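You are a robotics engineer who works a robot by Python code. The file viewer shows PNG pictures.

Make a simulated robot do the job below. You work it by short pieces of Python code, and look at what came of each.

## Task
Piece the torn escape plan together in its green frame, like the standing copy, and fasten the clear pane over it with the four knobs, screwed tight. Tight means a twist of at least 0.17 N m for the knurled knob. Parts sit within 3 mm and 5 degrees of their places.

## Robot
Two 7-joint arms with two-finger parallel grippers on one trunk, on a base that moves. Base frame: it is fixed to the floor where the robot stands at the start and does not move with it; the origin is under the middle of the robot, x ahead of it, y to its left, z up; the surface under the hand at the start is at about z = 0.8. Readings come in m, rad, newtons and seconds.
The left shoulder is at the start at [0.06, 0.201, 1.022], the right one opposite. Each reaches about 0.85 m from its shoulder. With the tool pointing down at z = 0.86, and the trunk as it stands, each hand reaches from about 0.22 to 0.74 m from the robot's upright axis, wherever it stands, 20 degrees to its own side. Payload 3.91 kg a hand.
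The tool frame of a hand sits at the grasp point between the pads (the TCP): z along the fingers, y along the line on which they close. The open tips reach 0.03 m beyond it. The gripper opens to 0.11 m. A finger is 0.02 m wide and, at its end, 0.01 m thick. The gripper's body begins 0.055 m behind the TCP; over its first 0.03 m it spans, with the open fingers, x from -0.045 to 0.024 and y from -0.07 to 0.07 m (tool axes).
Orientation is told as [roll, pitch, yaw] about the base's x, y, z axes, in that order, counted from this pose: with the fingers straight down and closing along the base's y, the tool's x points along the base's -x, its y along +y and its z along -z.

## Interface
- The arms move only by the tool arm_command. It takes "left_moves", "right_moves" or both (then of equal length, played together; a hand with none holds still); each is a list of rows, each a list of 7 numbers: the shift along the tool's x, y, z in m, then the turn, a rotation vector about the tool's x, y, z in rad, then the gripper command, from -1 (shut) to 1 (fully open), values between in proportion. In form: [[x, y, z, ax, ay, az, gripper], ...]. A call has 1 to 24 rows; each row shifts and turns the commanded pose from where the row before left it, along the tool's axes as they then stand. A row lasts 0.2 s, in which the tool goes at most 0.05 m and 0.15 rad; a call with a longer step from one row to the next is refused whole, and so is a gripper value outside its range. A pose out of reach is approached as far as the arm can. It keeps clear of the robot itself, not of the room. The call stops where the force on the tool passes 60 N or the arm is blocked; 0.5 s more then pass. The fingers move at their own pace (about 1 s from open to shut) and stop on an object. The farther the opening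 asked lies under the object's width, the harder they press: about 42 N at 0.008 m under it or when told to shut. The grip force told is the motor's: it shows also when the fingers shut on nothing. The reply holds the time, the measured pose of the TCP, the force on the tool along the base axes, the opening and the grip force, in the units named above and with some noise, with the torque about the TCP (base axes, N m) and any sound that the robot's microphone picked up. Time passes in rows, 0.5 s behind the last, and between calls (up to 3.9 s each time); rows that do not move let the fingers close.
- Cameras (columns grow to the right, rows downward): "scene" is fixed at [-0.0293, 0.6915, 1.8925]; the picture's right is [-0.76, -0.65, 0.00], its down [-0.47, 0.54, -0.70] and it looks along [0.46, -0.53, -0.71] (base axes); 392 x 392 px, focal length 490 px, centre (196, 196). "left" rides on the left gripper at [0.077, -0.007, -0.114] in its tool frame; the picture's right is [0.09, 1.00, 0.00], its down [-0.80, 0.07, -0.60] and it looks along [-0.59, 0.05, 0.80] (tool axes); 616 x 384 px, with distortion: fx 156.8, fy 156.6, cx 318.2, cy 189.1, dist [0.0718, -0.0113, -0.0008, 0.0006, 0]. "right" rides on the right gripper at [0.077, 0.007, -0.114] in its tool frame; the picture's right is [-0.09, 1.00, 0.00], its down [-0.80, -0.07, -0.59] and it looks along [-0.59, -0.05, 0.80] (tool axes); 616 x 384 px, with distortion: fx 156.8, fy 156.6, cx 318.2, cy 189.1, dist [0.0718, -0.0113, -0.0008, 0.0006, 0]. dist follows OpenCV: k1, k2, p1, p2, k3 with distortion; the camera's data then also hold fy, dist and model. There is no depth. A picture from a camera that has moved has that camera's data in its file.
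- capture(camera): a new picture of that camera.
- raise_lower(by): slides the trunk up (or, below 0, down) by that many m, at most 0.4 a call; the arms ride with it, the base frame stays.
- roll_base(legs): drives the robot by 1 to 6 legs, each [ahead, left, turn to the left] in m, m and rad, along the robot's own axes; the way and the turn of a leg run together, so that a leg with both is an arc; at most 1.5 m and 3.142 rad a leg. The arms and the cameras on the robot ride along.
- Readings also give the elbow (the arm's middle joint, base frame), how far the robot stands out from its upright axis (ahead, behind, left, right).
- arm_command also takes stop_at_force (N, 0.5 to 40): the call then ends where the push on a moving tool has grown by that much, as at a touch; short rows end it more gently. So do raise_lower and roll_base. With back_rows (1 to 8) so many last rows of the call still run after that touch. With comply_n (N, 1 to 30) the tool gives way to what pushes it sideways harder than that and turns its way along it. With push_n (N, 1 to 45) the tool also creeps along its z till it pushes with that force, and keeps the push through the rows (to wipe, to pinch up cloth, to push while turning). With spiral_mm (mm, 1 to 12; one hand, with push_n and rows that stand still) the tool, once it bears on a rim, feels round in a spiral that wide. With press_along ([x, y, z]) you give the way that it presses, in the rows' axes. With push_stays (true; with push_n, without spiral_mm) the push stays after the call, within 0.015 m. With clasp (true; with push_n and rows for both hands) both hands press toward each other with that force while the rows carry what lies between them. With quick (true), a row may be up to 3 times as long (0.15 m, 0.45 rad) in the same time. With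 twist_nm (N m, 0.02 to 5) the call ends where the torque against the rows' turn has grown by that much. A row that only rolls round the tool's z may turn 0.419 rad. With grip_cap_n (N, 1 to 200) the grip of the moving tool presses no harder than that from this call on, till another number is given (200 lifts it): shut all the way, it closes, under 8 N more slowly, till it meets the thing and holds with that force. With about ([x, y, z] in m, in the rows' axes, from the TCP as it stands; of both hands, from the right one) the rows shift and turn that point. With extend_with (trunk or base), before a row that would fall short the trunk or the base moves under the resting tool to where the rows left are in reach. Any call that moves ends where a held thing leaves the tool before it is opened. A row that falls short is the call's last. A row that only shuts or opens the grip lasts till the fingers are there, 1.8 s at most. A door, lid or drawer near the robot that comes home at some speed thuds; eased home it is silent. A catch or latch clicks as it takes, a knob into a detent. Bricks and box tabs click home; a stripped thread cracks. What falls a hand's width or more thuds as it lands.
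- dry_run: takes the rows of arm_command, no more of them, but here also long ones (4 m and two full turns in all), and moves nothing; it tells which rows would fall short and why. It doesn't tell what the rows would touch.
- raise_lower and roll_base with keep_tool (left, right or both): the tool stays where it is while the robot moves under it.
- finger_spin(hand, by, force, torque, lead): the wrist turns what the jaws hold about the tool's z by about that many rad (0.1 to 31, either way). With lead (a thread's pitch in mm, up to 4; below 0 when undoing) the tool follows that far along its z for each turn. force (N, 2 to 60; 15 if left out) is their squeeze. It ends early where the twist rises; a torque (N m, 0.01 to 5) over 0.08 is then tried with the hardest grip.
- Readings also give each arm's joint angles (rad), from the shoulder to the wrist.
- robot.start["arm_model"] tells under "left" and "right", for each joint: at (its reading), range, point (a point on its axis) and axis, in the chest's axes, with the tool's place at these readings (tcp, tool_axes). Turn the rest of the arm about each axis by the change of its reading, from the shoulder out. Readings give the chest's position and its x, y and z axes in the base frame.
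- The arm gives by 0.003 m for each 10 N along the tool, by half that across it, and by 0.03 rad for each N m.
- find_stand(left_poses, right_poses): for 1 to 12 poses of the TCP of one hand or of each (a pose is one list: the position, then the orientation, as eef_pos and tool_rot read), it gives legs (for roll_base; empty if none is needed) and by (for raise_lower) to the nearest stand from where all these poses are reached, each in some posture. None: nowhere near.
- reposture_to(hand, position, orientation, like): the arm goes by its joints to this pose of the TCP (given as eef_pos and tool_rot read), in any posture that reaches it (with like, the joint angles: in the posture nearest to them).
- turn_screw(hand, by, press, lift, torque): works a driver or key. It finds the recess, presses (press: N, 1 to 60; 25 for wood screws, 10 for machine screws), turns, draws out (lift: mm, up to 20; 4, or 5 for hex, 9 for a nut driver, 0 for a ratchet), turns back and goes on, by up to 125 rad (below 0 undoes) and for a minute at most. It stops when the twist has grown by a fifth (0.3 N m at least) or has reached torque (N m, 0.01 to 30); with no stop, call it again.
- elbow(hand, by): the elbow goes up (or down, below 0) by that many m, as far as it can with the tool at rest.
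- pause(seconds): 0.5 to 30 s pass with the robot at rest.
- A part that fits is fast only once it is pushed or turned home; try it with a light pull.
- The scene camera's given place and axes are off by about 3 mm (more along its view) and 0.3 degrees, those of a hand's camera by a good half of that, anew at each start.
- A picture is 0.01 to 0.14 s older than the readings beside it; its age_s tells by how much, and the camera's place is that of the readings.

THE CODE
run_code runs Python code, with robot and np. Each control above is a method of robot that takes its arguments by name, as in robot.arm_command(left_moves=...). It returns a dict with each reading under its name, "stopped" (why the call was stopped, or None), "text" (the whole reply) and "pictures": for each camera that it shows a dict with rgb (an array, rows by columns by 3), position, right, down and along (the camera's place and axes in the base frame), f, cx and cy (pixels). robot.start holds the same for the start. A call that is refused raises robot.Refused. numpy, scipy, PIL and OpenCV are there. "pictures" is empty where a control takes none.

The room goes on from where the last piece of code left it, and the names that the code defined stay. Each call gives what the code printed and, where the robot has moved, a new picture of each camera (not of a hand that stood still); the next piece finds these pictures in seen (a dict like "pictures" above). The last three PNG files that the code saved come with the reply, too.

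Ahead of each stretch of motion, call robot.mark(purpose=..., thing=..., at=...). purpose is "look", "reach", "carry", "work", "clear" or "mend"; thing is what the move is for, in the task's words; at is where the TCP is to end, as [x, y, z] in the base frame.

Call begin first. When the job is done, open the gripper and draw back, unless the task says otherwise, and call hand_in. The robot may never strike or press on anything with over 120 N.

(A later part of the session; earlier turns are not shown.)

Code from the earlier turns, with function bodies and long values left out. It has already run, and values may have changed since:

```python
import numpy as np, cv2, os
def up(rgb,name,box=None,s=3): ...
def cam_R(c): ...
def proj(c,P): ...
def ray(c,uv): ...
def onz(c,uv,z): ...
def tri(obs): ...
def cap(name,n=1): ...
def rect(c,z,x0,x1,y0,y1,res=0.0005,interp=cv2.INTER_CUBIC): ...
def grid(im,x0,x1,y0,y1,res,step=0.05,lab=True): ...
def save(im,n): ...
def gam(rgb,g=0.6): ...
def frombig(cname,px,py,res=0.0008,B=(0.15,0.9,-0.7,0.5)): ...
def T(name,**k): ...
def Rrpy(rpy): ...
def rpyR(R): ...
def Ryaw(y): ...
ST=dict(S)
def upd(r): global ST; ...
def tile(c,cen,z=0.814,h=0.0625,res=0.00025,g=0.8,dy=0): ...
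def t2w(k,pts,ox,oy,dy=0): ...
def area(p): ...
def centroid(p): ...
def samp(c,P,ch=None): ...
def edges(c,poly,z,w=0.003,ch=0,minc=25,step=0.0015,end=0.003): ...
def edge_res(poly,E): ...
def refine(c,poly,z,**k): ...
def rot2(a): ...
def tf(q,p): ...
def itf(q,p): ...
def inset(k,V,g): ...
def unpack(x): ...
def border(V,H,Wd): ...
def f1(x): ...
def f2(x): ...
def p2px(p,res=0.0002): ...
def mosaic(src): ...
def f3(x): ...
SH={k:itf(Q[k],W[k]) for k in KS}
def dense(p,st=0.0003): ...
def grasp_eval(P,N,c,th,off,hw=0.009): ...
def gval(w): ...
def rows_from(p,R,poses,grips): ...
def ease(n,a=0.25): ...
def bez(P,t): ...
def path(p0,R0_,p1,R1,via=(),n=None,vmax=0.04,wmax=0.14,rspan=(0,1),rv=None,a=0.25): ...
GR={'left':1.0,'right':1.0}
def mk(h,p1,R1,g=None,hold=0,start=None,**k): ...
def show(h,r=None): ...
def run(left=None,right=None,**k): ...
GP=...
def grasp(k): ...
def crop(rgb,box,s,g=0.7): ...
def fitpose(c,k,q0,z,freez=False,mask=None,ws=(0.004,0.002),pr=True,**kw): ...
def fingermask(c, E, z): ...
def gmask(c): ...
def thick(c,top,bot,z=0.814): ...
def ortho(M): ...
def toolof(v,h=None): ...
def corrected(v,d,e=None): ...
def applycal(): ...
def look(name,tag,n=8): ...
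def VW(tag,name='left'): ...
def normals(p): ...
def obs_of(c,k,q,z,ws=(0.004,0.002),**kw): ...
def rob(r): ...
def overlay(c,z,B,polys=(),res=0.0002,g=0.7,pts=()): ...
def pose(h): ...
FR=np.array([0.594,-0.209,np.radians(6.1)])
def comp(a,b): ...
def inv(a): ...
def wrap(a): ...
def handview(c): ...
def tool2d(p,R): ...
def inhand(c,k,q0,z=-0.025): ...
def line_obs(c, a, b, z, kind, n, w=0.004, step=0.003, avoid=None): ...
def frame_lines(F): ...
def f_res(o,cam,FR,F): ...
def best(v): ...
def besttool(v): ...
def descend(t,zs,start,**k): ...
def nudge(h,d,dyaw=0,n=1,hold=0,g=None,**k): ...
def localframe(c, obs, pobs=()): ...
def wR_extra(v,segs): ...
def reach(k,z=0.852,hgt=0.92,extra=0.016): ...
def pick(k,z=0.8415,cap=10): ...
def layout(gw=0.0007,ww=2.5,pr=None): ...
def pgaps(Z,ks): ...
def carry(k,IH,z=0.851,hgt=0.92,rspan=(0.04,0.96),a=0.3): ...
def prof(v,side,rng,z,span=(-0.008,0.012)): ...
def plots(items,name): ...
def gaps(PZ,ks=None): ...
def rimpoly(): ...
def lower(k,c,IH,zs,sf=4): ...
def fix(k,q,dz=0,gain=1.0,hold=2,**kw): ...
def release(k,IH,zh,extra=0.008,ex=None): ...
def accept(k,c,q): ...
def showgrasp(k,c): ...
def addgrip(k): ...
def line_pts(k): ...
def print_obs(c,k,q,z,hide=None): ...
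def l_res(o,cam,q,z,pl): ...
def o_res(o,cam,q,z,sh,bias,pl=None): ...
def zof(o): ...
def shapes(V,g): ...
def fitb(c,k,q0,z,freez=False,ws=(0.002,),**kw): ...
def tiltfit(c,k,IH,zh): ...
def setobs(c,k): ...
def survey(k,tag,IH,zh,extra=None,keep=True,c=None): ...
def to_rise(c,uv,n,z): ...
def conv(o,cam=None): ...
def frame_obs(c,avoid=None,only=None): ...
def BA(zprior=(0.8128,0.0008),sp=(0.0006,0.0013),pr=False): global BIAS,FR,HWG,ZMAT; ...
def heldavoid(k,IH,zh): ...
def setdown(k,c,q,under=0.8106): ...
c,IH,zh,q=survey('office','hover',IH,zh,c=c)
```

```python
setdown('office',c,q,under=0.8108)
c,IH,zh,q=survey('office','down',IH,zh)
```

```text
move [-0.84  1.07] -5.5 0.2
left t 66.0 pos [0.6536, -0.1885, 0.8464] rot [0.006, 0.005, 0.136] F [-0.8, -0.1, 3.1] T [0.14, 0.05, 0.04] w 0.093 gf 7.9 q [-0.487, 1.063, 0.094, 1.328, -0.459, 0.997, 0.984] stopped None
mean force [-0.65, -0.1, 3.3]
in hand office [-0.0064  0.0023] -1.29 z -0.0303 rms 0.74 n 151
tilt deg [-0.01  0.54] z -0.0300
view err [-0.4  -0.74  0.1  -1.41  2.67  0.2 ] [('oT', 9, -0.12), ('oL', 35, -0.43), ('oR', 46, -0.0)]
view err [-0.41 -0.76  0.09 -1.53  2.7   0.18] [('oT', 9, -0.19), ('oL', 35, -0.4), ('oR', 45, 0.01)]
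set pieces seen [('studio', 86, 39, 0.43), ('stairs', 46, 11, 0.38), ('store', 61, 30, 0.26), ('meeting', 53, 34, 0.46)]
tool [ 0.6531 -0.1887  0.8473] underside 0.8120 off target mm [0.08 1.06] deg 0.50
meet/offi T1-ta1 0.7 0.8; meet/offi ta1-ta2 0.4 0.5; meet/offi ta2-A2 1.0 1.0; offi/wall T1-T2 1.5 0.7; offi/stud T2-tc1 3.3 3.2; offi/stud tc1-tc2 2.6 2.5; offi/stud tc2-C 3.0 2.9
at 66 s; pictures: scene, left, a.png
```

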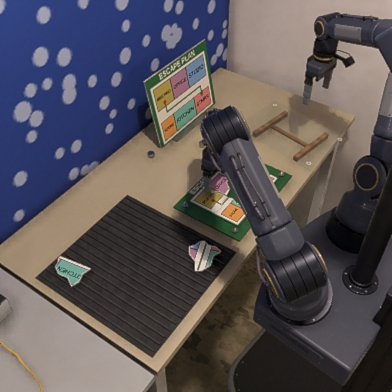

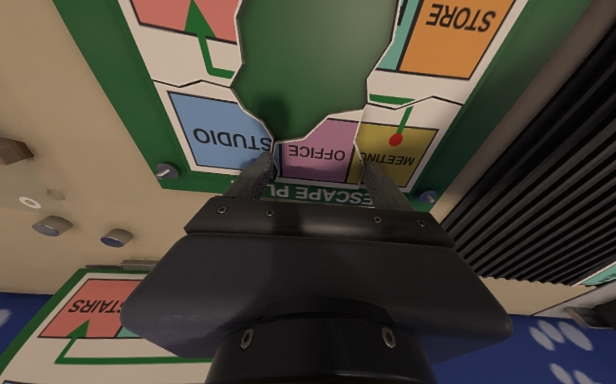

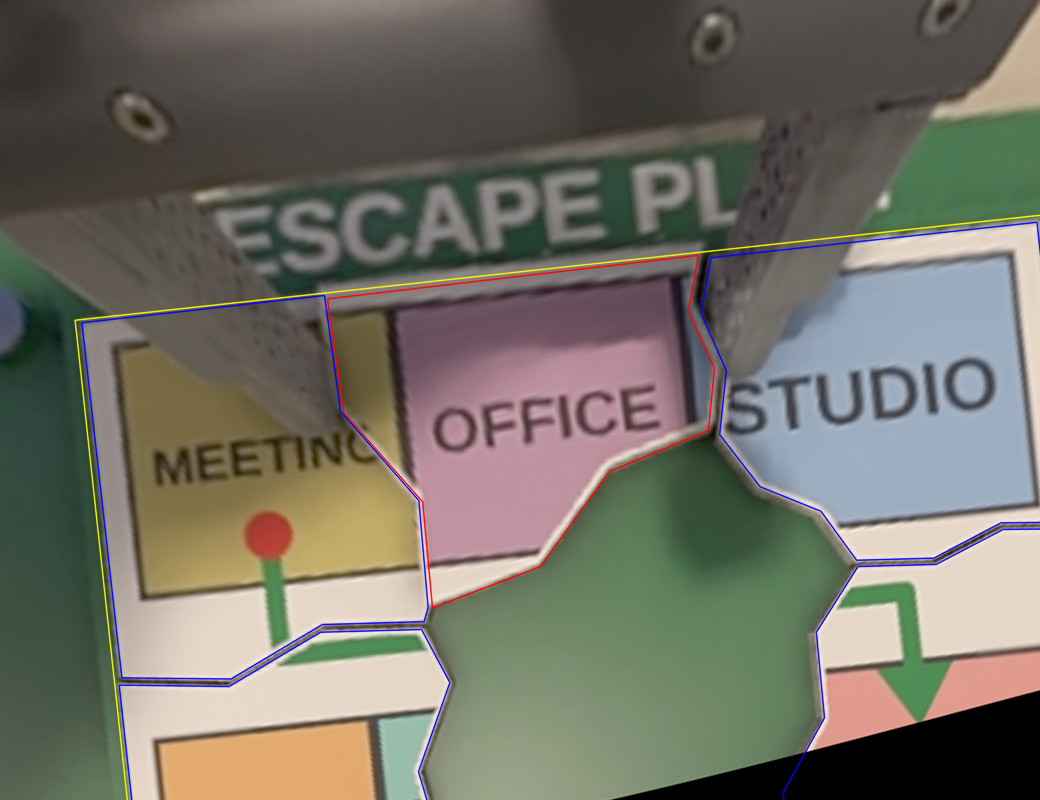

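```python
p,R=pose('left'); g=GR['left']
rows=[[*map(float,R.T@[0,0,0.0014]),0,0,0,g],[*map(float,R.T@[0.0001,-0.0009,0]),*map(float,R.T@[0,0,-0.004]),g],[0]*6+[g],[*map(float,R.T@[0,0,-0.0011]),0,0,0,g]]+[[0]*6+[g]]*2
run(rows); print(ST.get('left_mean force'))
c,IH,zh,q=survey('office','down2',IH,zh)
```

```text
left t 67.3 pos [0.6532, -0.1887, 0.8467] rot [-0.002, 0.001, 0.13] F [0.0, 0.1, 0.0] T [-0.01, 0.03, 0.01] w 0.093 gf 8.0 q [-0.485, 1.061, 0.096, 1.335, -0.461, 0.986, 0.977] stopped None
[0.06, 0.08, -0.12]
in hand office [-0.0063  0.0023] -1.35 z -0.0305 rms 0.95 n 151
tilt deg [-0.14  0.48] z -0.0302
view err [ 0.85 -0.38 -0.75  0.44  1.87 -0.33] [('oT', 8, -0.08), ('oL', 37, -0.33), ('oR', 46, -0.04)]
view err [ 0.9  -0.37 -0.76  0.55  1.7  -0.37] [('oT', 9, -0.1), ('oL', 33, -0.4), ('oR', 46, -0.07)]
set pieces seen [('studio', 86, 38, 0.44), ('stairs', 46, 11, 0.42), ('store', 60, 29, 0.26), ('meeting', 51, 33, 0.41)]
tool [ 0.6533 -0.1887  0.8466] underside 0.8112 off target mm [0.51 0.89] deg -0.05
meet/offi T1-ta1 1.1 1.0; meet/offi ta1-ta2 1.0 0.9; meet/offi ta2-A2 0.9 0.8; offi/wall T1-T2 0.6 0.8; offi/stud T2-tc1 2.8 2.8; offi/stud tc1-tc2 2.3 2.3; offi/stud tc2-C 2.8 2.8
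at 67 s; pictures: scene, a.png
```

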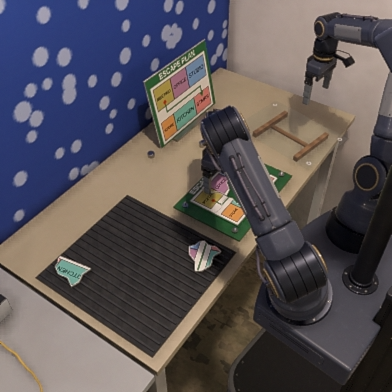

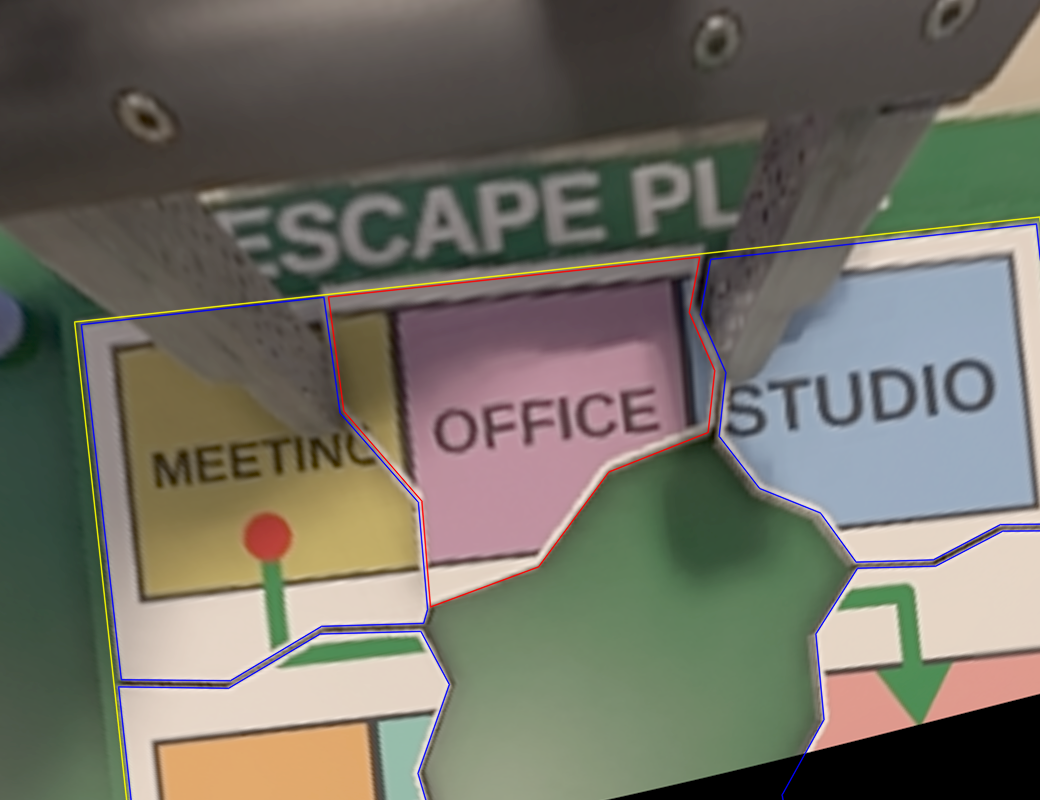

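```python
c,q=release('office',IH,zh); print(q); os.remove('b.png')
print((SH['kitchen']*1000).round(1),centroid(SH['kitchen']))
```

```text
left t 68.1 pos [0.6534, -0.1889, 0.847] rot [0.0, 0.001, 0.13] F [-0.3, -0.4, 0.0] T [0.01, 0.02, -0.04] w 0.101 gf 0.1 q [-0.485, 1.061, 0.096, 1.332, -0.461, 0.99, 0.977] stopped None
in hand office [-0.006   0.0021] -1.13 z -0.0350 rms 0.64 n 158
tilt deg [-0.19 -0.54] z -0.0352
view err [ 0.85 -0.29 -0.72  0.72  1.95 -0.29] [('oT', 8, -0.04), ('oL', 35, -0.35), ('oR', 46, -0.04)]
view err [ 0.89 -0.28 -0.73  0.81  1.77 -0.36] [('oT', 8, -0.09), ('oL', 32, -0.31), ('oR', 46, 0.03)]
set pieces seen [('studio', 81, 36, 0.44), ('stairs', 46, 11, 0.41), ('store', 60, 29, 0.29), ('meeting', 53, 33, 0.45)]
tool [ 0.6536 -0.1889  0.8469] underside 0.8069 off target mm [0.99 0.47] deg 0.17
meet/offi T1-ta1 1.4 1.4; meet/offi ta1-ta2 1.5 1.5; meet/offi ta2-A2 1.4 1.3; offi/wall T1-T2 0.3 0.1; offi/stud T2-tc1 2.7 2.7; offi/stud tc1-tc2 1.8 1.8; offi/stud tc2-C 2.5 2.5
top z 0.811883815249376
[ 1.36577072e-03 -5.43100933e-05  2.43188419e-03]
[[-84.4 -47.9]
 [-84.4  50.9]
 [-61.3  41.6]
 [-36.   46.1]
 [-15.5  36.2]
 [-33.8  12.8]
 [-34.  -17.9]
 [-50.5 -39.4]
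 [-63.3 -40.5]
 [-73.4 -47. ]] [-0.05853178  0.00469762]
at 68 s; pictures: scene, left, a.png
```

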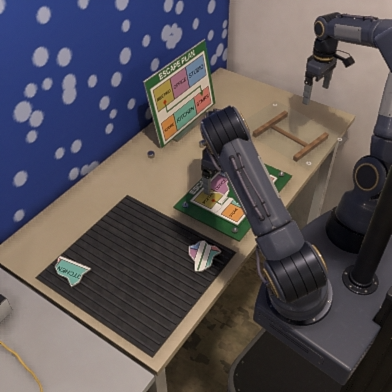

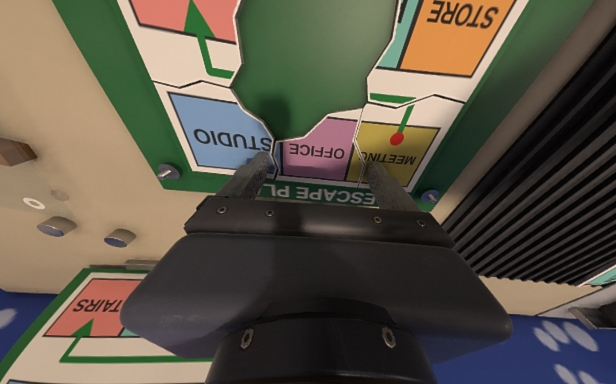

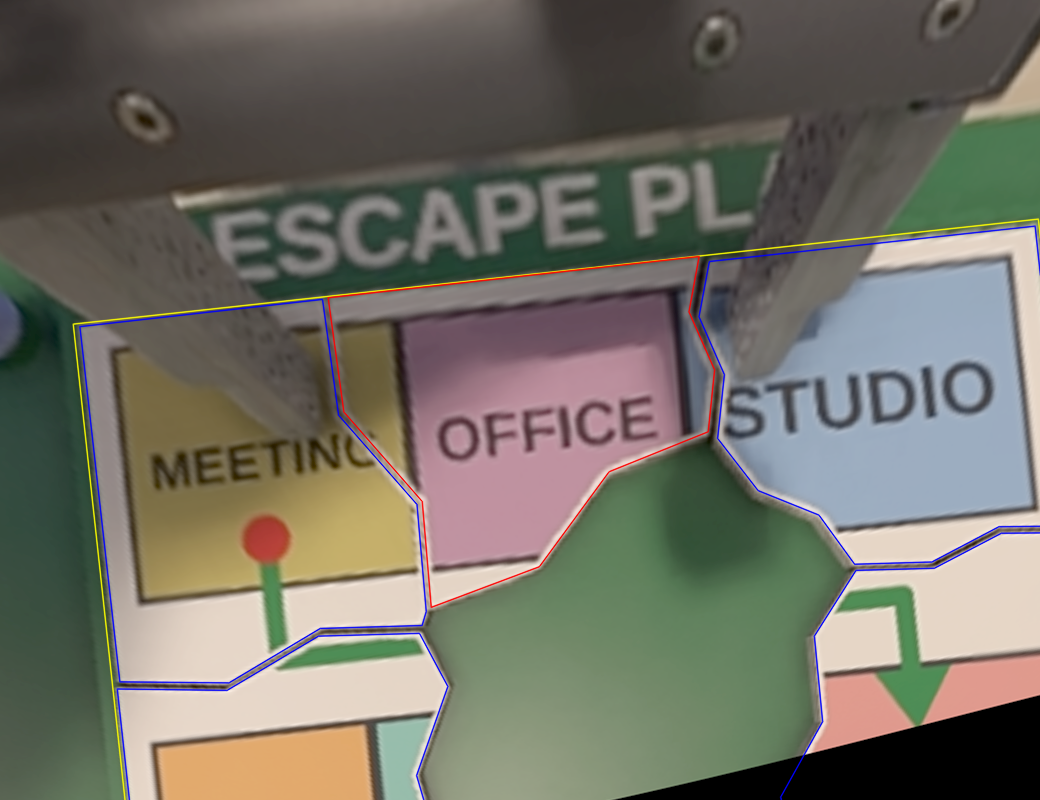

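```python
accept('office',c,q)
c=reach('kitchen',z=0.851,hgt=0.91)
BA()
showgrasp('kitchen',c)
```

```text
18 every row is in reach
left t 72.6 pos [0.7438, 0.3241, 0.8507] rot [0.001, -0.001, 0.286] F [0.2, 0.0, -0.5] T [0.01, 0.02, 0.04] w 0.0681 gf 0.1 q [0.407, 0.911, 0.021, 0.956, -0.37, 1.157, 0.026] stopped None
err [-0.0019 -0.0007 -0.0005] [ 0.0004 -0.0016  0.2861] 0.2824950527112837
kitchen 163 [-0.2  1.1] 0.16
cal [-0.69  0.18  0.31  0.01 -0.74 -2.98] z 0.8125 bias [0.33 0.21 0.28] cost 1341.3 13032
FR [ 0.5941 -0.2058] 6.21 {'a': 0.0858, 'b': 0.121, 'top': 0.1172, 'bot': 0.1171, 'side': 0.1639, 'zf': 0.8073, 'zw': 0.8111, 'zt': 0.8004} sheet [168.8  238.76   1.22]
[0.7452 0.3255] 16.2 w 0.0506 ang 0.2 [0.0177 0.0177] com 0.0028 [0.7441 0.3245 0.8499]
at 73 s; pictures: scene, left, a.png
```

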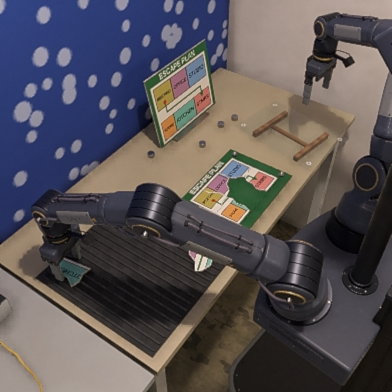

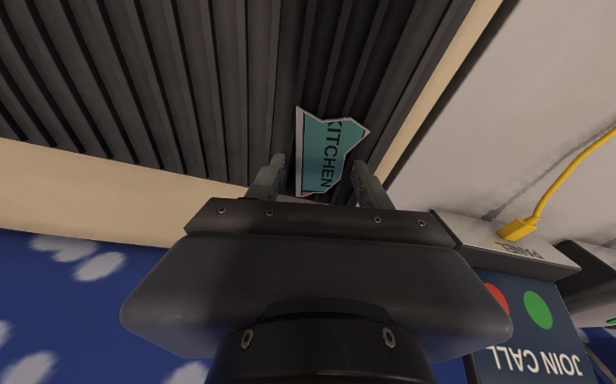

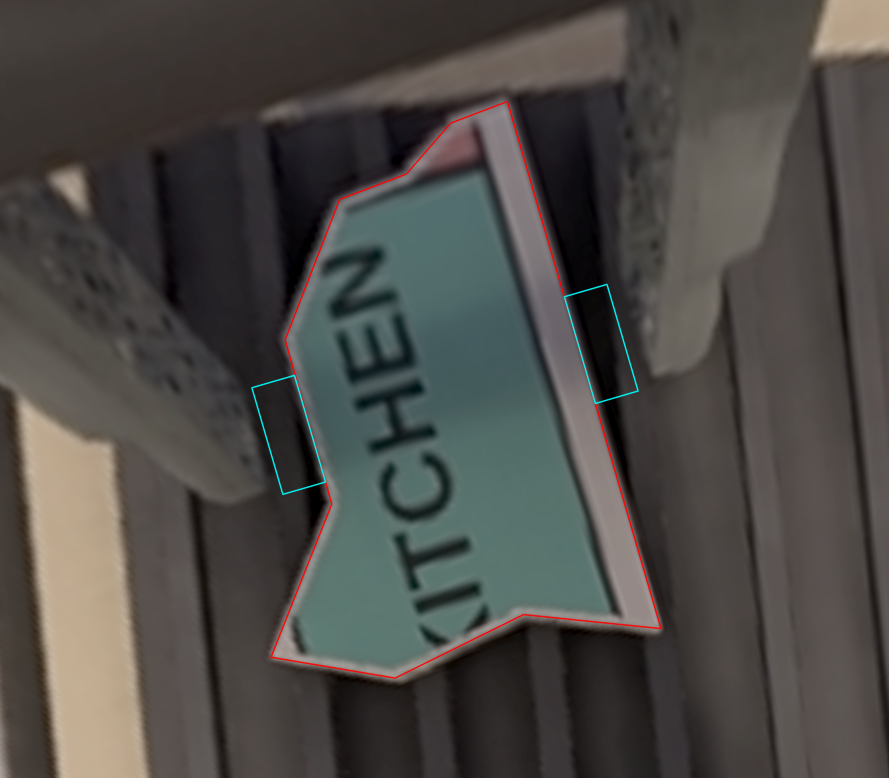

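```python
IH,zh=pick('kitchen',z=0.8414); addgrip('kitchen'); tiltfit(VW('grip_kitchen'),'kitchen',IH,zh)
Z=layout(gw=0.0013,pr=['kitchen'])
if abs(ST['left_grip_width']-0.0503)<0.0015 and zh>-0.0307:
    carry('kitchen',IH,z=0.850,hgt=0.91)
    c,IH,zh,q=survey('kitchen','hover',IH,zh)
    BA(); Z=layout(gw=0.0013,pr=['kitchen'])
    c,IH,zh,q=survey('kitchen','hover',IH,zh,c=c)
```

```text
w 0.050586419675729154 ang 0.2031439848662156
left t 75.2 pos [0.7462, 0.3252, 0.8422] rot [0.001, 0.006, 0.287] F [1.1, -0.1, 2.0] T [-0.07, -0.06, 0.05] w 0.0498 gf 10.8 q [0.41, 0.932, 0.019, 0.941, -0.368, 1.155, 0.023] stopped None
err [0.0007 0.     0.0003] [0.0008 0.0054 0.2862] 0.2833217982660934
in hand kitchen [-0.0068  0.0005] 89.78 z -0.0290 rms 0.64 n 116
tilt deg [-0.38 -0.06] z -0.0289
mean gap 1.94
cent/kitc E-ef1 1.7 1.7; cent/kitc ef1-ef2 1.7 1.8; cent/kitc ef2-F 1.7 1.8; kitc/wall B2-B1 1.3 1.2; kitc/stor B1-bf1 2.1 2.2; kitc/stor bf1-bf2 1.9 1.9; kitc/stor bf2-F 2.2 2.3; kitc/stai E-be2 2.3 2.3; kitc/stai be2-be1 2.0 2.0; kitc/stai be1-B2 2.2 2.2
[ 0.53536474 -0.21430403  0.85      ] -83.5409249499223 -99.94064800495211 20 every row is in reach
left t 80.2 pos [0.5336, -0.2119, 0.8496] rot [0.001, -0.003, -1.463] F [-0.3, 0.4, 0.5] T [0.0, 0.0, -0.02] w 0.0498 gf 11.2 q [-0.45, 0.974, 0.4, 1.703, -0.77, 0.923, -0.131] stopped None
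err [-0.0023  0.0022 -0.0009] [ 0.0018 -0.0021 -1.4631] -1.458064200537623
in hand kitchen [-0.0063  0.0005] 89.86 z -0.0295 rms 0.47 n 101
tilt deg [-0.83  0.16] z -0.0292
view err [-0.06 -0.48 -0.19 -1.44  2.66 -2.11] [('oT', 61, -0.51), ('oB', 37, 0.14)]
view err [-0.03 -0.53 -0.26 -1.69  2.33 -2.03] [('oT', 61, -0.51), ('oB', 37, 0.13)]
set pieces seen [('studio', 8, 2, 0.28), ('store', 40, 34, 0.68), ('meeting', 37, 48, 0.33), ('office', 105, 33, 0.31)]
tool [ 0.5328 -0.2119  0.8486] underside 0.8142 off target mm [-2.24  2.14] deg -0.04
kitc/wall B2-B1 -1.0 -1.0; kitc/stor B1-bf1 1.0 1.0; kitc/stor bf1-bf2 -0.6 -0.6; kitc/stor bf2-F 1.3 1.3; kitc/stai E-be2 4.6 4.6; kitc/stai be2-be1 5.1 5.1; kitc/stai be1-B2 4.6 4.6
cal [-0.72  0.16  0.3  -0.08 -0.67 -2.88] z 0.8125 bias [0.33 0.21 0.26] cost 1412.0 13595
FR [ 0.5941 -0.2059] 6.22 {'a': 0.0857, 'b': 0.121, 'top': 0.1171, 'bot': 0.1171, 'side': 0.1639, 'zf': 0.8073, 'zw': 0.8112, 'zt': 0.8003} sheet [168.78 238.73   1.22]
mean gap 1.94
cent/kitc E-ef1 1.7 1.7; cent/kitc ef1-ef2 1.7 1.8; cent/kitc ef2-F 1.8 1.8; kitc/wall B2-B1 1.3 1.2; kitc/stor B1-bf1 2.2 2.2; kitc/stor bf1-bf2 1.9 1.9; kitc/stor bf2-F 2.2 2.3; kitc/stai E-be2 2.3 2.3; kitc/stai be2-be1 2.1 2.0; kitc/stai be1-B2 2.2 2.2
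in hand kitchen [-0.0064  0.0005] 89.84 z -0.0294 rms 0.45 n 103
tilt deg [-0.79  0.13] z -0.0292
view err [ 0.11 -0.48 -0.33 -1.64  1.51 -1.59] [('oT', 61, -0.3), ('oB', 37, 0.1)]
view err [ 0.09 -0.49 -0.32 -1.66  1.55 -1.53] [('oT', 61, -0.3), ('oB', 37, 0.1)]
set pieces seen [('studio', 8, 3, 0.27), ('store', 40, 34, 0.6), ('meeting', 37, 48, 0.29), ('office', 105, 33, 0.23)]
tool [ 0.5328 -0.2119  0.8487] underside 0.8143 off target mm [-2.24  2.2 ] deg -0.11
kitc/wall B2-B1 -1.0 -0.9; kitc/stor B1-bf1 0.9 1.0; kitc/stor bf1-bf2 -0.7 -0.6; kitc/stor bf2-F 1.2 1.3; kitc/stai E-be2 4.6 4.6; kitc/stai be2-be1 5.2 5.2; kitc/stai be1-B2 4.6 4.6
at 80 s; pictures: scene, left, a.png
```

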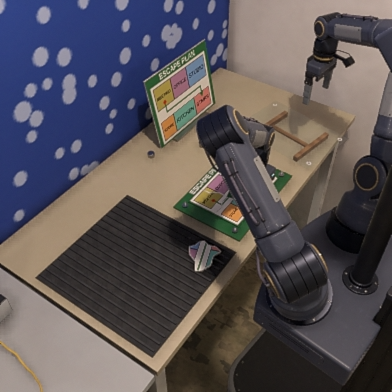

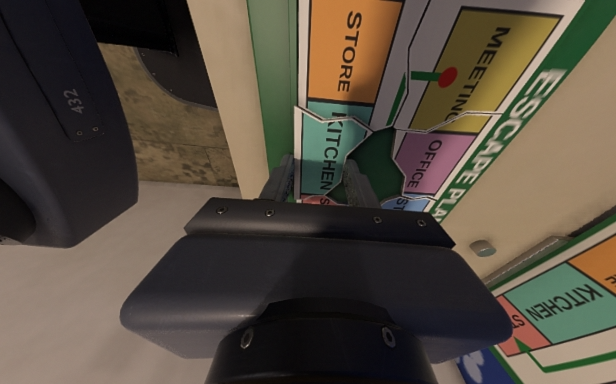

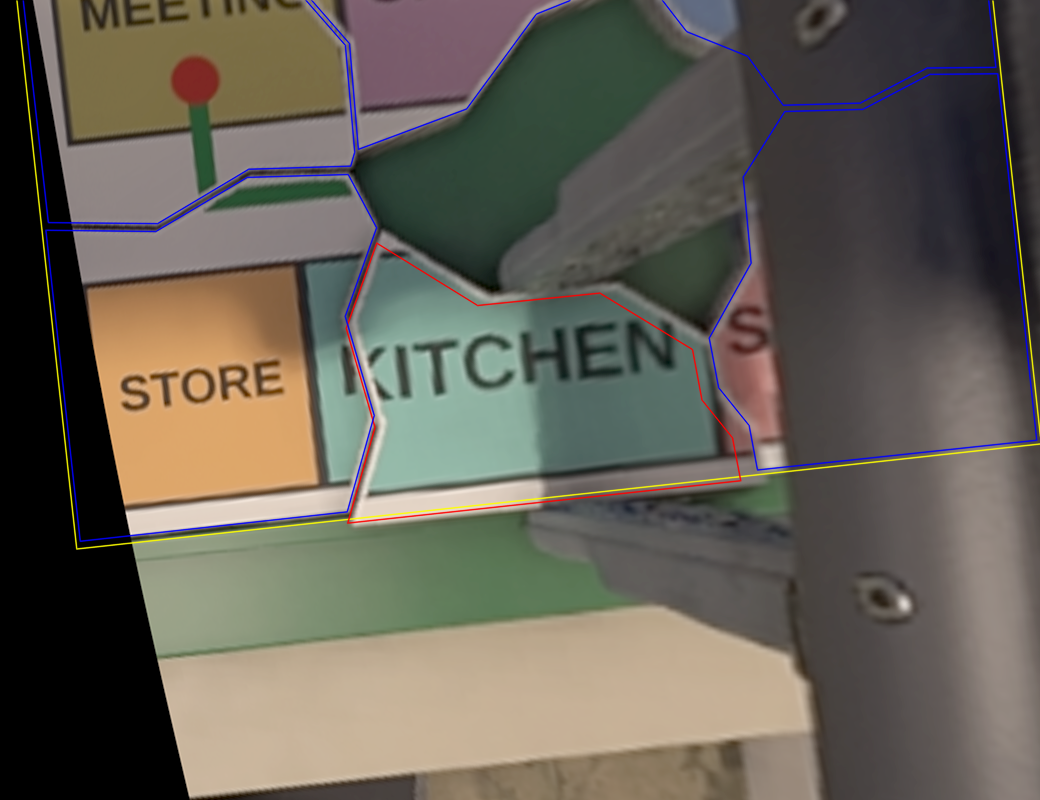

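```python
def setdown(k,c,q,under=0.8106,gain=0.85,first=0.2):
    p,R=besttool(c); a=comp(comp(FR,q),inv(IH)); b=comp(comp(FR,Z[k]),inv(IH)); d=(b-a)[:2]*gain; dy=wrap(b[2]-a[2]); dy=dy*0.7 if abs(dy)>0.005 else 0; dz=under-(p[2]+zh-0.005)
    print('move',(d*1000).round(2),round(dz*1000,1),round(np.degrees(dy),2)); g=GR['left']
    rows=[[*map(float,R.T@np.r_[d,dz*first]),*map(float,R.T@[0,0,dy]),g]]+[[*map(float,R.T@[0,0,dz*(1-first)/2]),0,0,0,g]]*2+[[0]*6+[g]]*2
    ST.pop('left_mean force',None); run(rows); print('mean force',ST.get('left_mean force'))
setdown('kitchen',c,q,under=0.8104)
c,IH,zh,q=survey('kitchen','down',IH,zh)
```

```text
move [ 2.1  -1.65] -3.9 0.0
left t 81.3 pos [0.5361, -0.2142, 0.8448] rot [0.001, -0.003, -1.463] F [0.3, 0.3, 0.5] T [0.0, -0.06, -0.03] w 0.0498 gf 10.6 q [-0.452, 0.99, 0.394, 1.691, -0.773, 0.92, -0.131] stopped None
mean force [-0.73, -0.21, 0.13]
in hand kitchen [-0.0064  0.0005] 89.83 z -0.0294 rms 0.49 n 99
tilt deg [-0.61  0.1 ] z -0.0292
view err [ 0.29 -2.1   1.32 -1.9   1.5   1.85] [('oT', 60, -0.15), ('oB', 36, 0.09)]
view err [ 0.44 -2.    1.34 -0.84  1.38  0.52] [('oT', 59, -0.36), ('oB', 35, 0.09)]
set pieces seen [('studio', 9, 2, 0.2), ('store', 39, 32, 0.46), ('meeting', 36, 33, 0.26), ('office', 105, 34, 0.23)]
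tool [ 0.5352 -0.214   0.8447] underside 0.8103 off target mm [-0.04 -0.14] deg -0.15
kitc/wall B2-B1 1.1 1.3; kitc/stor B1-bf1 2.2 2.3; kitc/stor bf1-bf2 2.0 2.1; kitc/stor bf2-F 2.4 2.5; kitc/stai E-be2 2.1 2.1; kitc/stai be2-be1 2.0 2.0; kitc/stai be1-B2 2.1 2.1
at 81 s; pictures: scene, left, a.png
```

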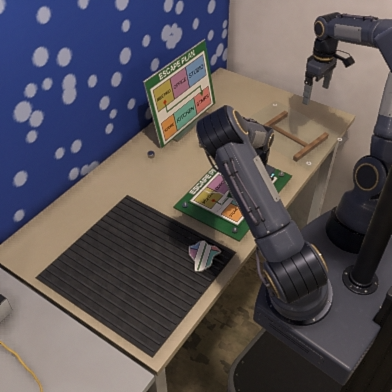

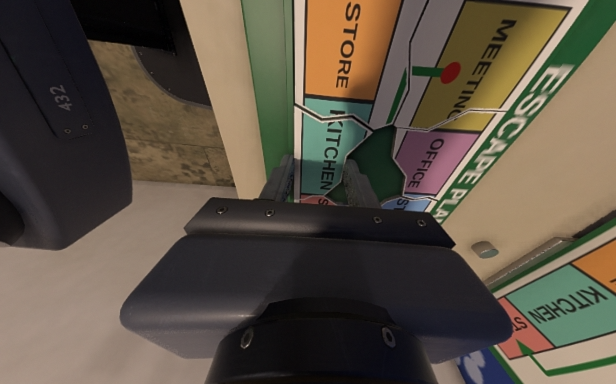

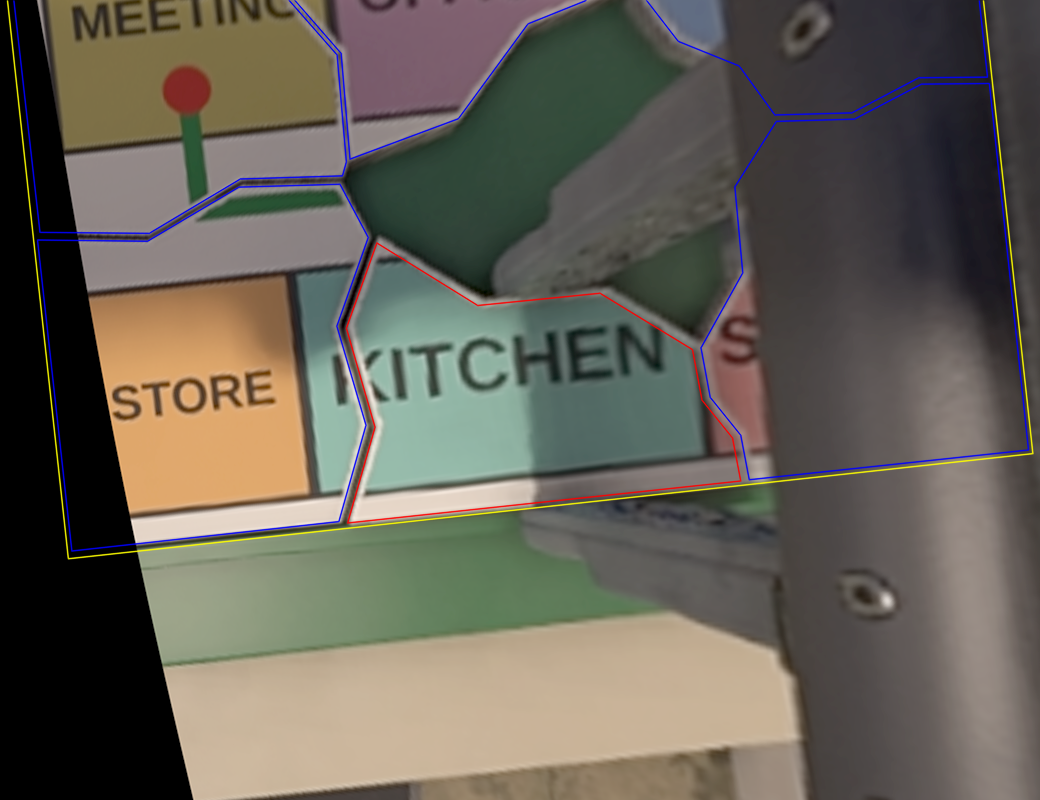

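```python
c,q=release('kitchen',IH,zh); print(q); os.remove('b.png')
P,N=dense(SH['centre']); ce=centroid(SH['centre']); print((SH['centre']*1000).round(1),ce)
for th in(-46,-43,-40,-37):
    for off in(0.002,0.004,0.006,0.008):
        g=grasp_eval(P,N,ce,np.radians(th),off); print(th,off,round(g['ang'],1),round(g['w'],4),np.round(g['fl'],4),round(g['com'],4))
```

```text
left t 82.1 pos [0.5363, -0.2142, 0.8429] rot [0.001, -0.001, -1.463] F [-0.6, 0.4, -0.5] T [0.03, 0.03, 0.0] w 0.0582 gf 0.1 q [-0.452, 0.991, 0.394, 1.689, -0.773, 0.92, -0.133] stopped None
in hand kitchen [-0.0063  0.0004] 89.74 z -0.0318 rms 0.66 n 140
tilt deg [-0.73  0.2 ] z -0.0316
view err [ 0.41 -2.01  1.28 -1.78  1.09  1.35] [('oT', 59, -0.22), ('oB', 34, 0.13)]
view err [ 0.51 -1.94  1.3  -0.79  1.19  0.26] [('oT', 59, -0.33), ('oB', 34, 0.13)]
set pieces seen [('studio', 6, 2, 0.24), ('store', 39, 32, 0.39), ('meeting', 35, 33, 0.29), ('office', 105, 33, 0.22)]
tool [ 0.5354 -0.2141  0.8442] underside 0.8074 off target mm [-0.02 -0.28] deg -0.24
kitc/wall B2-B1 1.1 1.4; kitc/stor B1-bf1 2.3 2.4; kitc/stor bf1-bf2 2.2 2.3; kitc/stor bf2-F 2.5 2.6; kitc/stai E-be2 2.0 2.0; kitc/stai be2-be1 2.0 2.0; kitc/stai be1-B2 2.0 2.1
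top z 0.8123870508999992
[-0.00029468 -0.00042246 -0.00393009]
[[ 39.4 -33.9]
 [ 25.2 -42.6]
 [ 17.5 -57.1]
 [  4.7 -64.4]
 [-10.7 -52.1]
 [-32.4 -51.8]
 [-49.3 -39.9]
 [-32.8 -18.3]
 [-32.6  12.4]
 [-14.3  35.9]
 [ -0.   41.6]
 [  3.3  40.2]
 [ 10.6  11.4]
 [ 32.3  -8.5]] [-0.00412824 -0.01638878]
-46 0.002 23.5 0.0785 [0.0132 0.0041] 0.0038
-46 0.004 23.3 0.0782 [0.0132 0.0041] 0.0056
-46 0.006 23.6 0.078 [0.0132 0.0041] 0.0075
-46 0.008 23.7 0.0777 [0.0132 0.0041] 0.0094
-43 0.002 20.6 0.0771 [0.0177 0.0056] 0.0037
-43 0.004 20.7 0.0769 [0.0177 0.0056] 0.0057
-43 0.006 20.7 0.0766 [0.0177 0.0056] 0.0077
-43 0.008 20.8 0.0764 [0.0177 0.0045] 0.0094
-40 0.002 35.8 0.0769 [0.0135 0.0081] 0.0069
-40 0.004 4.8 0.0765 [0.0177 0.0062] 0.0048
-40 0.006 4.6 0.0762 [0.0177 0.0044] 0.0029
-40 0.008 4.8 0.076 [0.0177 0.0028] 0.0009
-37 0.002 38.8 0.0781 [0.0009 0.0065] 0.0069
-37 0.004 38.9 0.0765 [0.0078 0.0044] 0.0049
-37 0.006 5.6 0.0762 [0.0081 0.0025] 0.0028
-37 0.008 36.3 0.0758 [0.0081 0.001 ] 0.0008
at 82 s; pictures: scene, left, a.png
```

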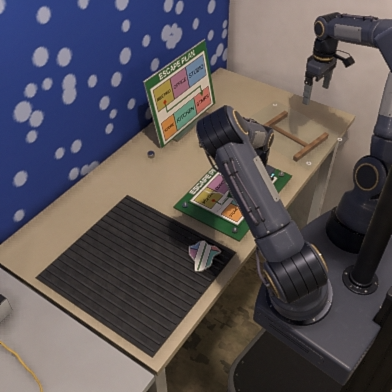

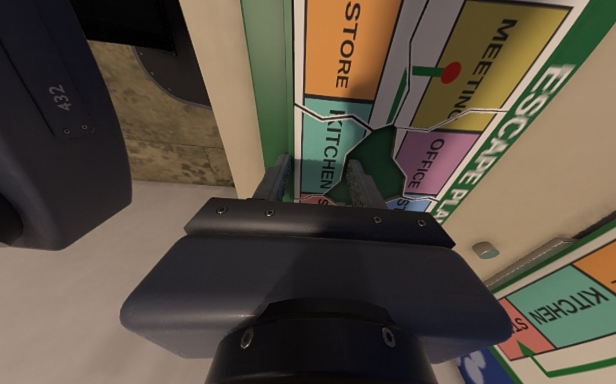

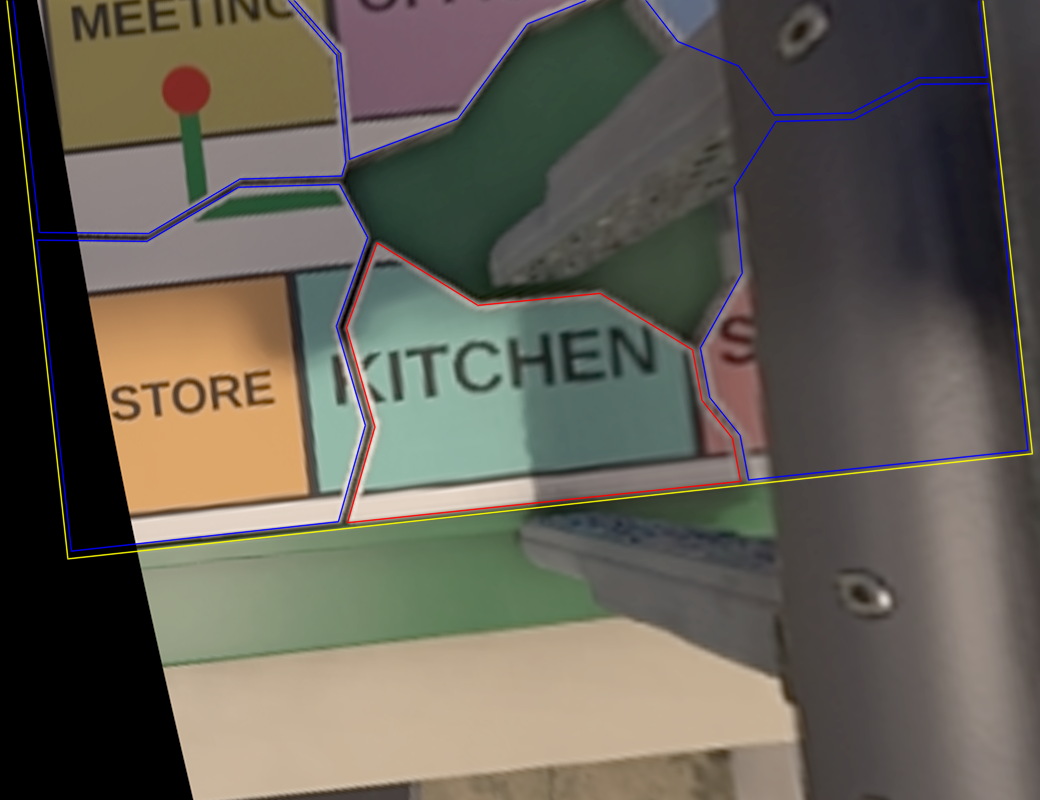

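```python
accept('kitchen',c,q); GP['centre']=(-42.3,0.006)
c=reach('centre',z=0.851,hgt=0.91)
BA()
showgrasp('centre',c)
```

```text
13 every row is in reach
left t 85.2 pos [0.505, 0.044, 0.8519] rot [0.0, -0.001, -0.277] F [-0.9, 0.9, 0.6] T [0.03, 0.0, -0.01] w 0.0922 gf 0.0 q [-0.101, 0.469, 0.059, 2.227, -0.682, 0.614, 0.48] stopped None
err [-0.0025  0.0006  0.001 ] [-0.001  -0.0009 -0.2776] -0.2795517307070841
centre 153 [0.1 0.7] 0.05
cal [-0.74  0.1   0.26 -0.11 -0.54 -2.75] z 0.8126 bias [0.34 0.21 0.23] cost 1513.1 14719
FR [ 0.5939 -0.2059] 6.24 {'a': 0.0857, 'b': 0.1209, 'top': 0.117, 'bot': 0.117, 'side': 0.1638, 'zf': 0.8075, 'zw': 0.8114, 'zt': 0.8004} sheet [168.78 238.73   1.22]
[0.5071 0.0442] -16.0 w 0.0764 ang 6.8 [0.0177 0.0057] com 0.0029 [0.5047 0.0456 0.8512]
at 85 s; pictures: scene, left, a.png
```

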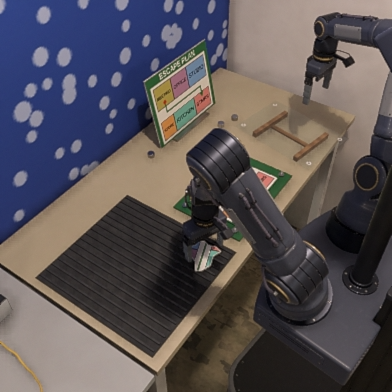

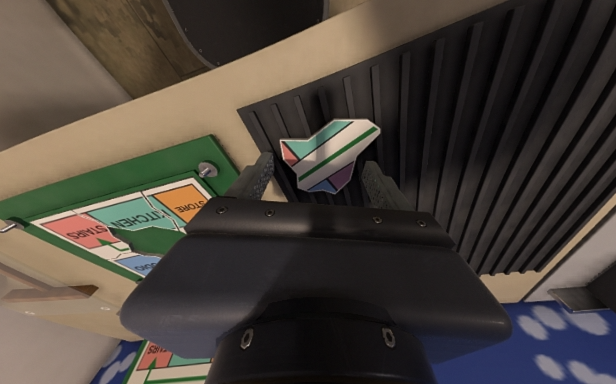

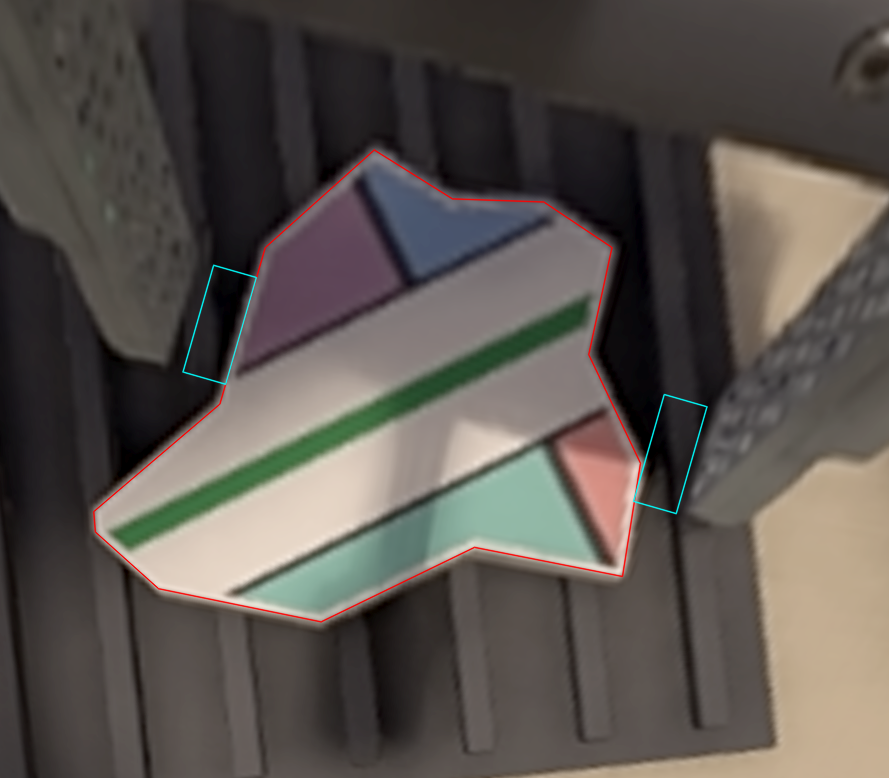

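```python
IH,zh=pick('centre',z=0.8421); addgrip('centre'); tiltfit(VW('grip_centre'),'centre',IH,zh)
Z=layout(gw=0.0013,pr=['centre'])
if abs(ST['left_grip_width']-0.076)<0.0015 and zh>-0.0308:
    carry('centre',IH,z=0.851,hgt=0.90)
    c,IH,zh,q=survey('centre','hover',IH,zh)
    BA(); Z=layout(gw=0.0013,pr=['centre'])
    c,IH,zh,q=survey('centre','hover',IH,zh,c=c)
```

```text
w 0.07638787705554528 ang 6.808267173283833
left t 87.6 pos [0.5085, 0.0439, 0.8427] rot [0.01, -0.001, -0.281] F [0.3, -0.6, 0.1] T [-0.02, -0.02, -0.02] w 0.0761 gf 8.9 q [-0.119, 0.508, 0.038, 2.218, -0.714, 0.588, 0.508] stopped None
err [ 0.0015 -0.0002  0.0009] [ 0.0093 -0.0013 -0.2813] -0.2795050818956112
in hand centre [-0.0069  0.0076] 42.25 z -0.0290 rms 0.52 n 135
tilt deg [0.11 0.35] z -0.0289
mean gap 1.91
cent/stud C-cd1 1.6 1.6; cent/stud cd1-cd2 1.3 1.3; cent/stud cd2-D 1.7 1.7; cent/stai D-de1 2.3 2.3; cent/stai de1-de2 2.1 2.1; cent/stai de2-E 2.3 2.3; cent/kitc E-ef1 1.6 1.6; cent/kitc ef1-ef2 1.8 1.8; cent/kitc ef2-F 1.5 1.5; cent/stor F-A 2.2 2.2; cent/meet A-A2 1.8 1.8; cent/offi A2-ac1 2.1 2.1; cent/offi ac1-ac2 2.2 2.3; cent/offi ac2-C 2.2 2.3
[ 0.59309031 -0.23297597  0.851     ] -36.17125862507882 -20.053986013385007 12 every row is in reach
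left t 90.4 pos [0.5956, -0.2324, 0.8514] rot [-0.009, -0.003, -0.63] F [0.1, -0.9, -0.5] T [0.0, 0.03, -0.01] w 0.076 gf 8.7 q [-0.513, 1.054, 0.262, 1.442, -0.602, 0.981, 0.468] stopped None
err [0.0026 0.0002 0.001 ] [-0.0091 -0.0037 -0.63  ] -0.6313075575980226
in hand centre [-0.0069  0.0076] 42.28 z -0.0290 rms 0.77 n 130
tilt deg [-0.05  0.37] z -0.0289
view err [-1.61 -0.91  0.09  1.86  3.27  1.17] [('oT', 41, 0.13), ('oB', 51, -0.19), ('oL', 33, -0.0), ('oR', 20, -0.23)]
view err [-1.31 -0.85  0.14  2.83  2.28  0.18] [('oT', 41, -0.23), ('oB', 52, -0.16), ('oL', 33, -0.1), ('oR', 19, -0.23)]
set pieces seen [('stairs', 67, 31, 0.69), ('store', 10, 20, 0.71), ('meeting', 93, 52, 0.45), ('office', 16, 5, 0.4), ('kitchen', 74, 27, 0.89)]
tool [ 0.5944 -0.2335  0.8519] underside 0.8178 off target mm [ 1.09 -0.81] deg 0.17
cent/stud C-cd1 0.4 0.4; cent/stud cd1-cd2 -0.1 -0.1; cent/stud cd2-D 0.4 0.4; cent/stai D-de1 2.4 2.4; cent/stai de1-de2 1.3 1.3; cent/stai de2-E 2.3 2.2; cent/kitc E-ef1 3.1 3.0; cent/kitc ef1-ef2 2.9 2.8; cent/kitc ef2-F 2.8 2.7; cent/stor F-A 3.3 3.3; cent/meet A-A2 2.2 2.2; cent/offi A2-ac1 1.4 1.4; cent/offi ac1-ac2 2.1 2.1; cent/offi ac2-C 1.4 1.4
cal [-0.78  0.1   0.29  0.03 -0.4  -2.84] z 0.8127 bias [0.32 0.21 0.21] cost 1610.4 15473
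FR [ 0.594  -0.2059] 6.25 {'a': 0.0856, 'b': 0.1209, 'top': 0.1169, 'bot': 0.117, 'side': 0.1638, 'zf': 0.8076, 'zw': 0.8115, 'zt': 0.8005} sheet [168.8  238.78   1.21]
mean gap 1.86
cent/stud C-cd1 1.6 1.6; cent/stud cd1-cd2 1.2 1.2; cent/stud cd2-D 1.6 1.6; cent/stai D-de1 2.3 2.3; cent/stai de1-de2 2.1 2.1; cent/stai de2-E 2.3 2.3; cent/kitc E-ef1 1.5 1.5; cent/kitc ef1-ef2 1.7 1.7; cent/kitc ef2-F 1.5 1.5; cent/stor F-A 2.1 2.2; cent/meet A-A2 1.7 1.8; cent/offi A2-ac1 2.0 2.1; cent/offi ac1-ac2 2.2 2.3; cent/offi ac2-C 2.2 2.2
in hand centre [-0.0069  0.0076] 42.28 z -0.0291 rms 0.77 n 130
tilt deg [-0.03  0.36] z -0.0289
view err [-1.01 -0.95  0.05  1.85  1.59 -0.05] [('oT', 41, -0.19), ('oB', 52, -0.2), ('oL', 32, -0.18), ('oR', 19, -0.21)]
view err [-1.01 -0.94  0.05  1.9   1.59 -0.05] [('oT', 41, -0.2), ('oB', 52, -0.15), ('oL', 32, -0.15), ('oR', 19, -0.19)]
set pieces seen [('stairs', 67, 31, 0.3), ('store', 10, 20, 0.64), ('meeting', 93, 52, 0.47), ('office', 15, 5, 0.33), ('kitchen', 74, 27, 0.34)]
tool [ 0.5945 -0.2334  0.8519] underside 0.8178 off target mm [ 1.13 -0.73] deg 0.13
cent/stud C-cd1 0.4 0.4; cent/stud cd1-cd2 -0.1 -0.2; cent/stud cd2-D 0.4 0.3; cent/stai D-de1 2.5 2.5; cent/stai de1-de2 1.4 1.3; cent/stai de2-E 2.4 2.3; cent/kitc E-ef1 2.9 2.9; cent/kitc ef1-ef2 2.8 2.7; cent/kitc ef2-F 2.8 2.8; cent/stor F-A 3.2 3.2; cent/meet A-A2 2.0 2.0; cent/offi A2-ac1 1.2 1.2; cent/offi ac1-ac2 2.0 2.0; cent/offi ac2-C 1.3 1.3
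at 90 s; pictures: scene, left, a.png
```

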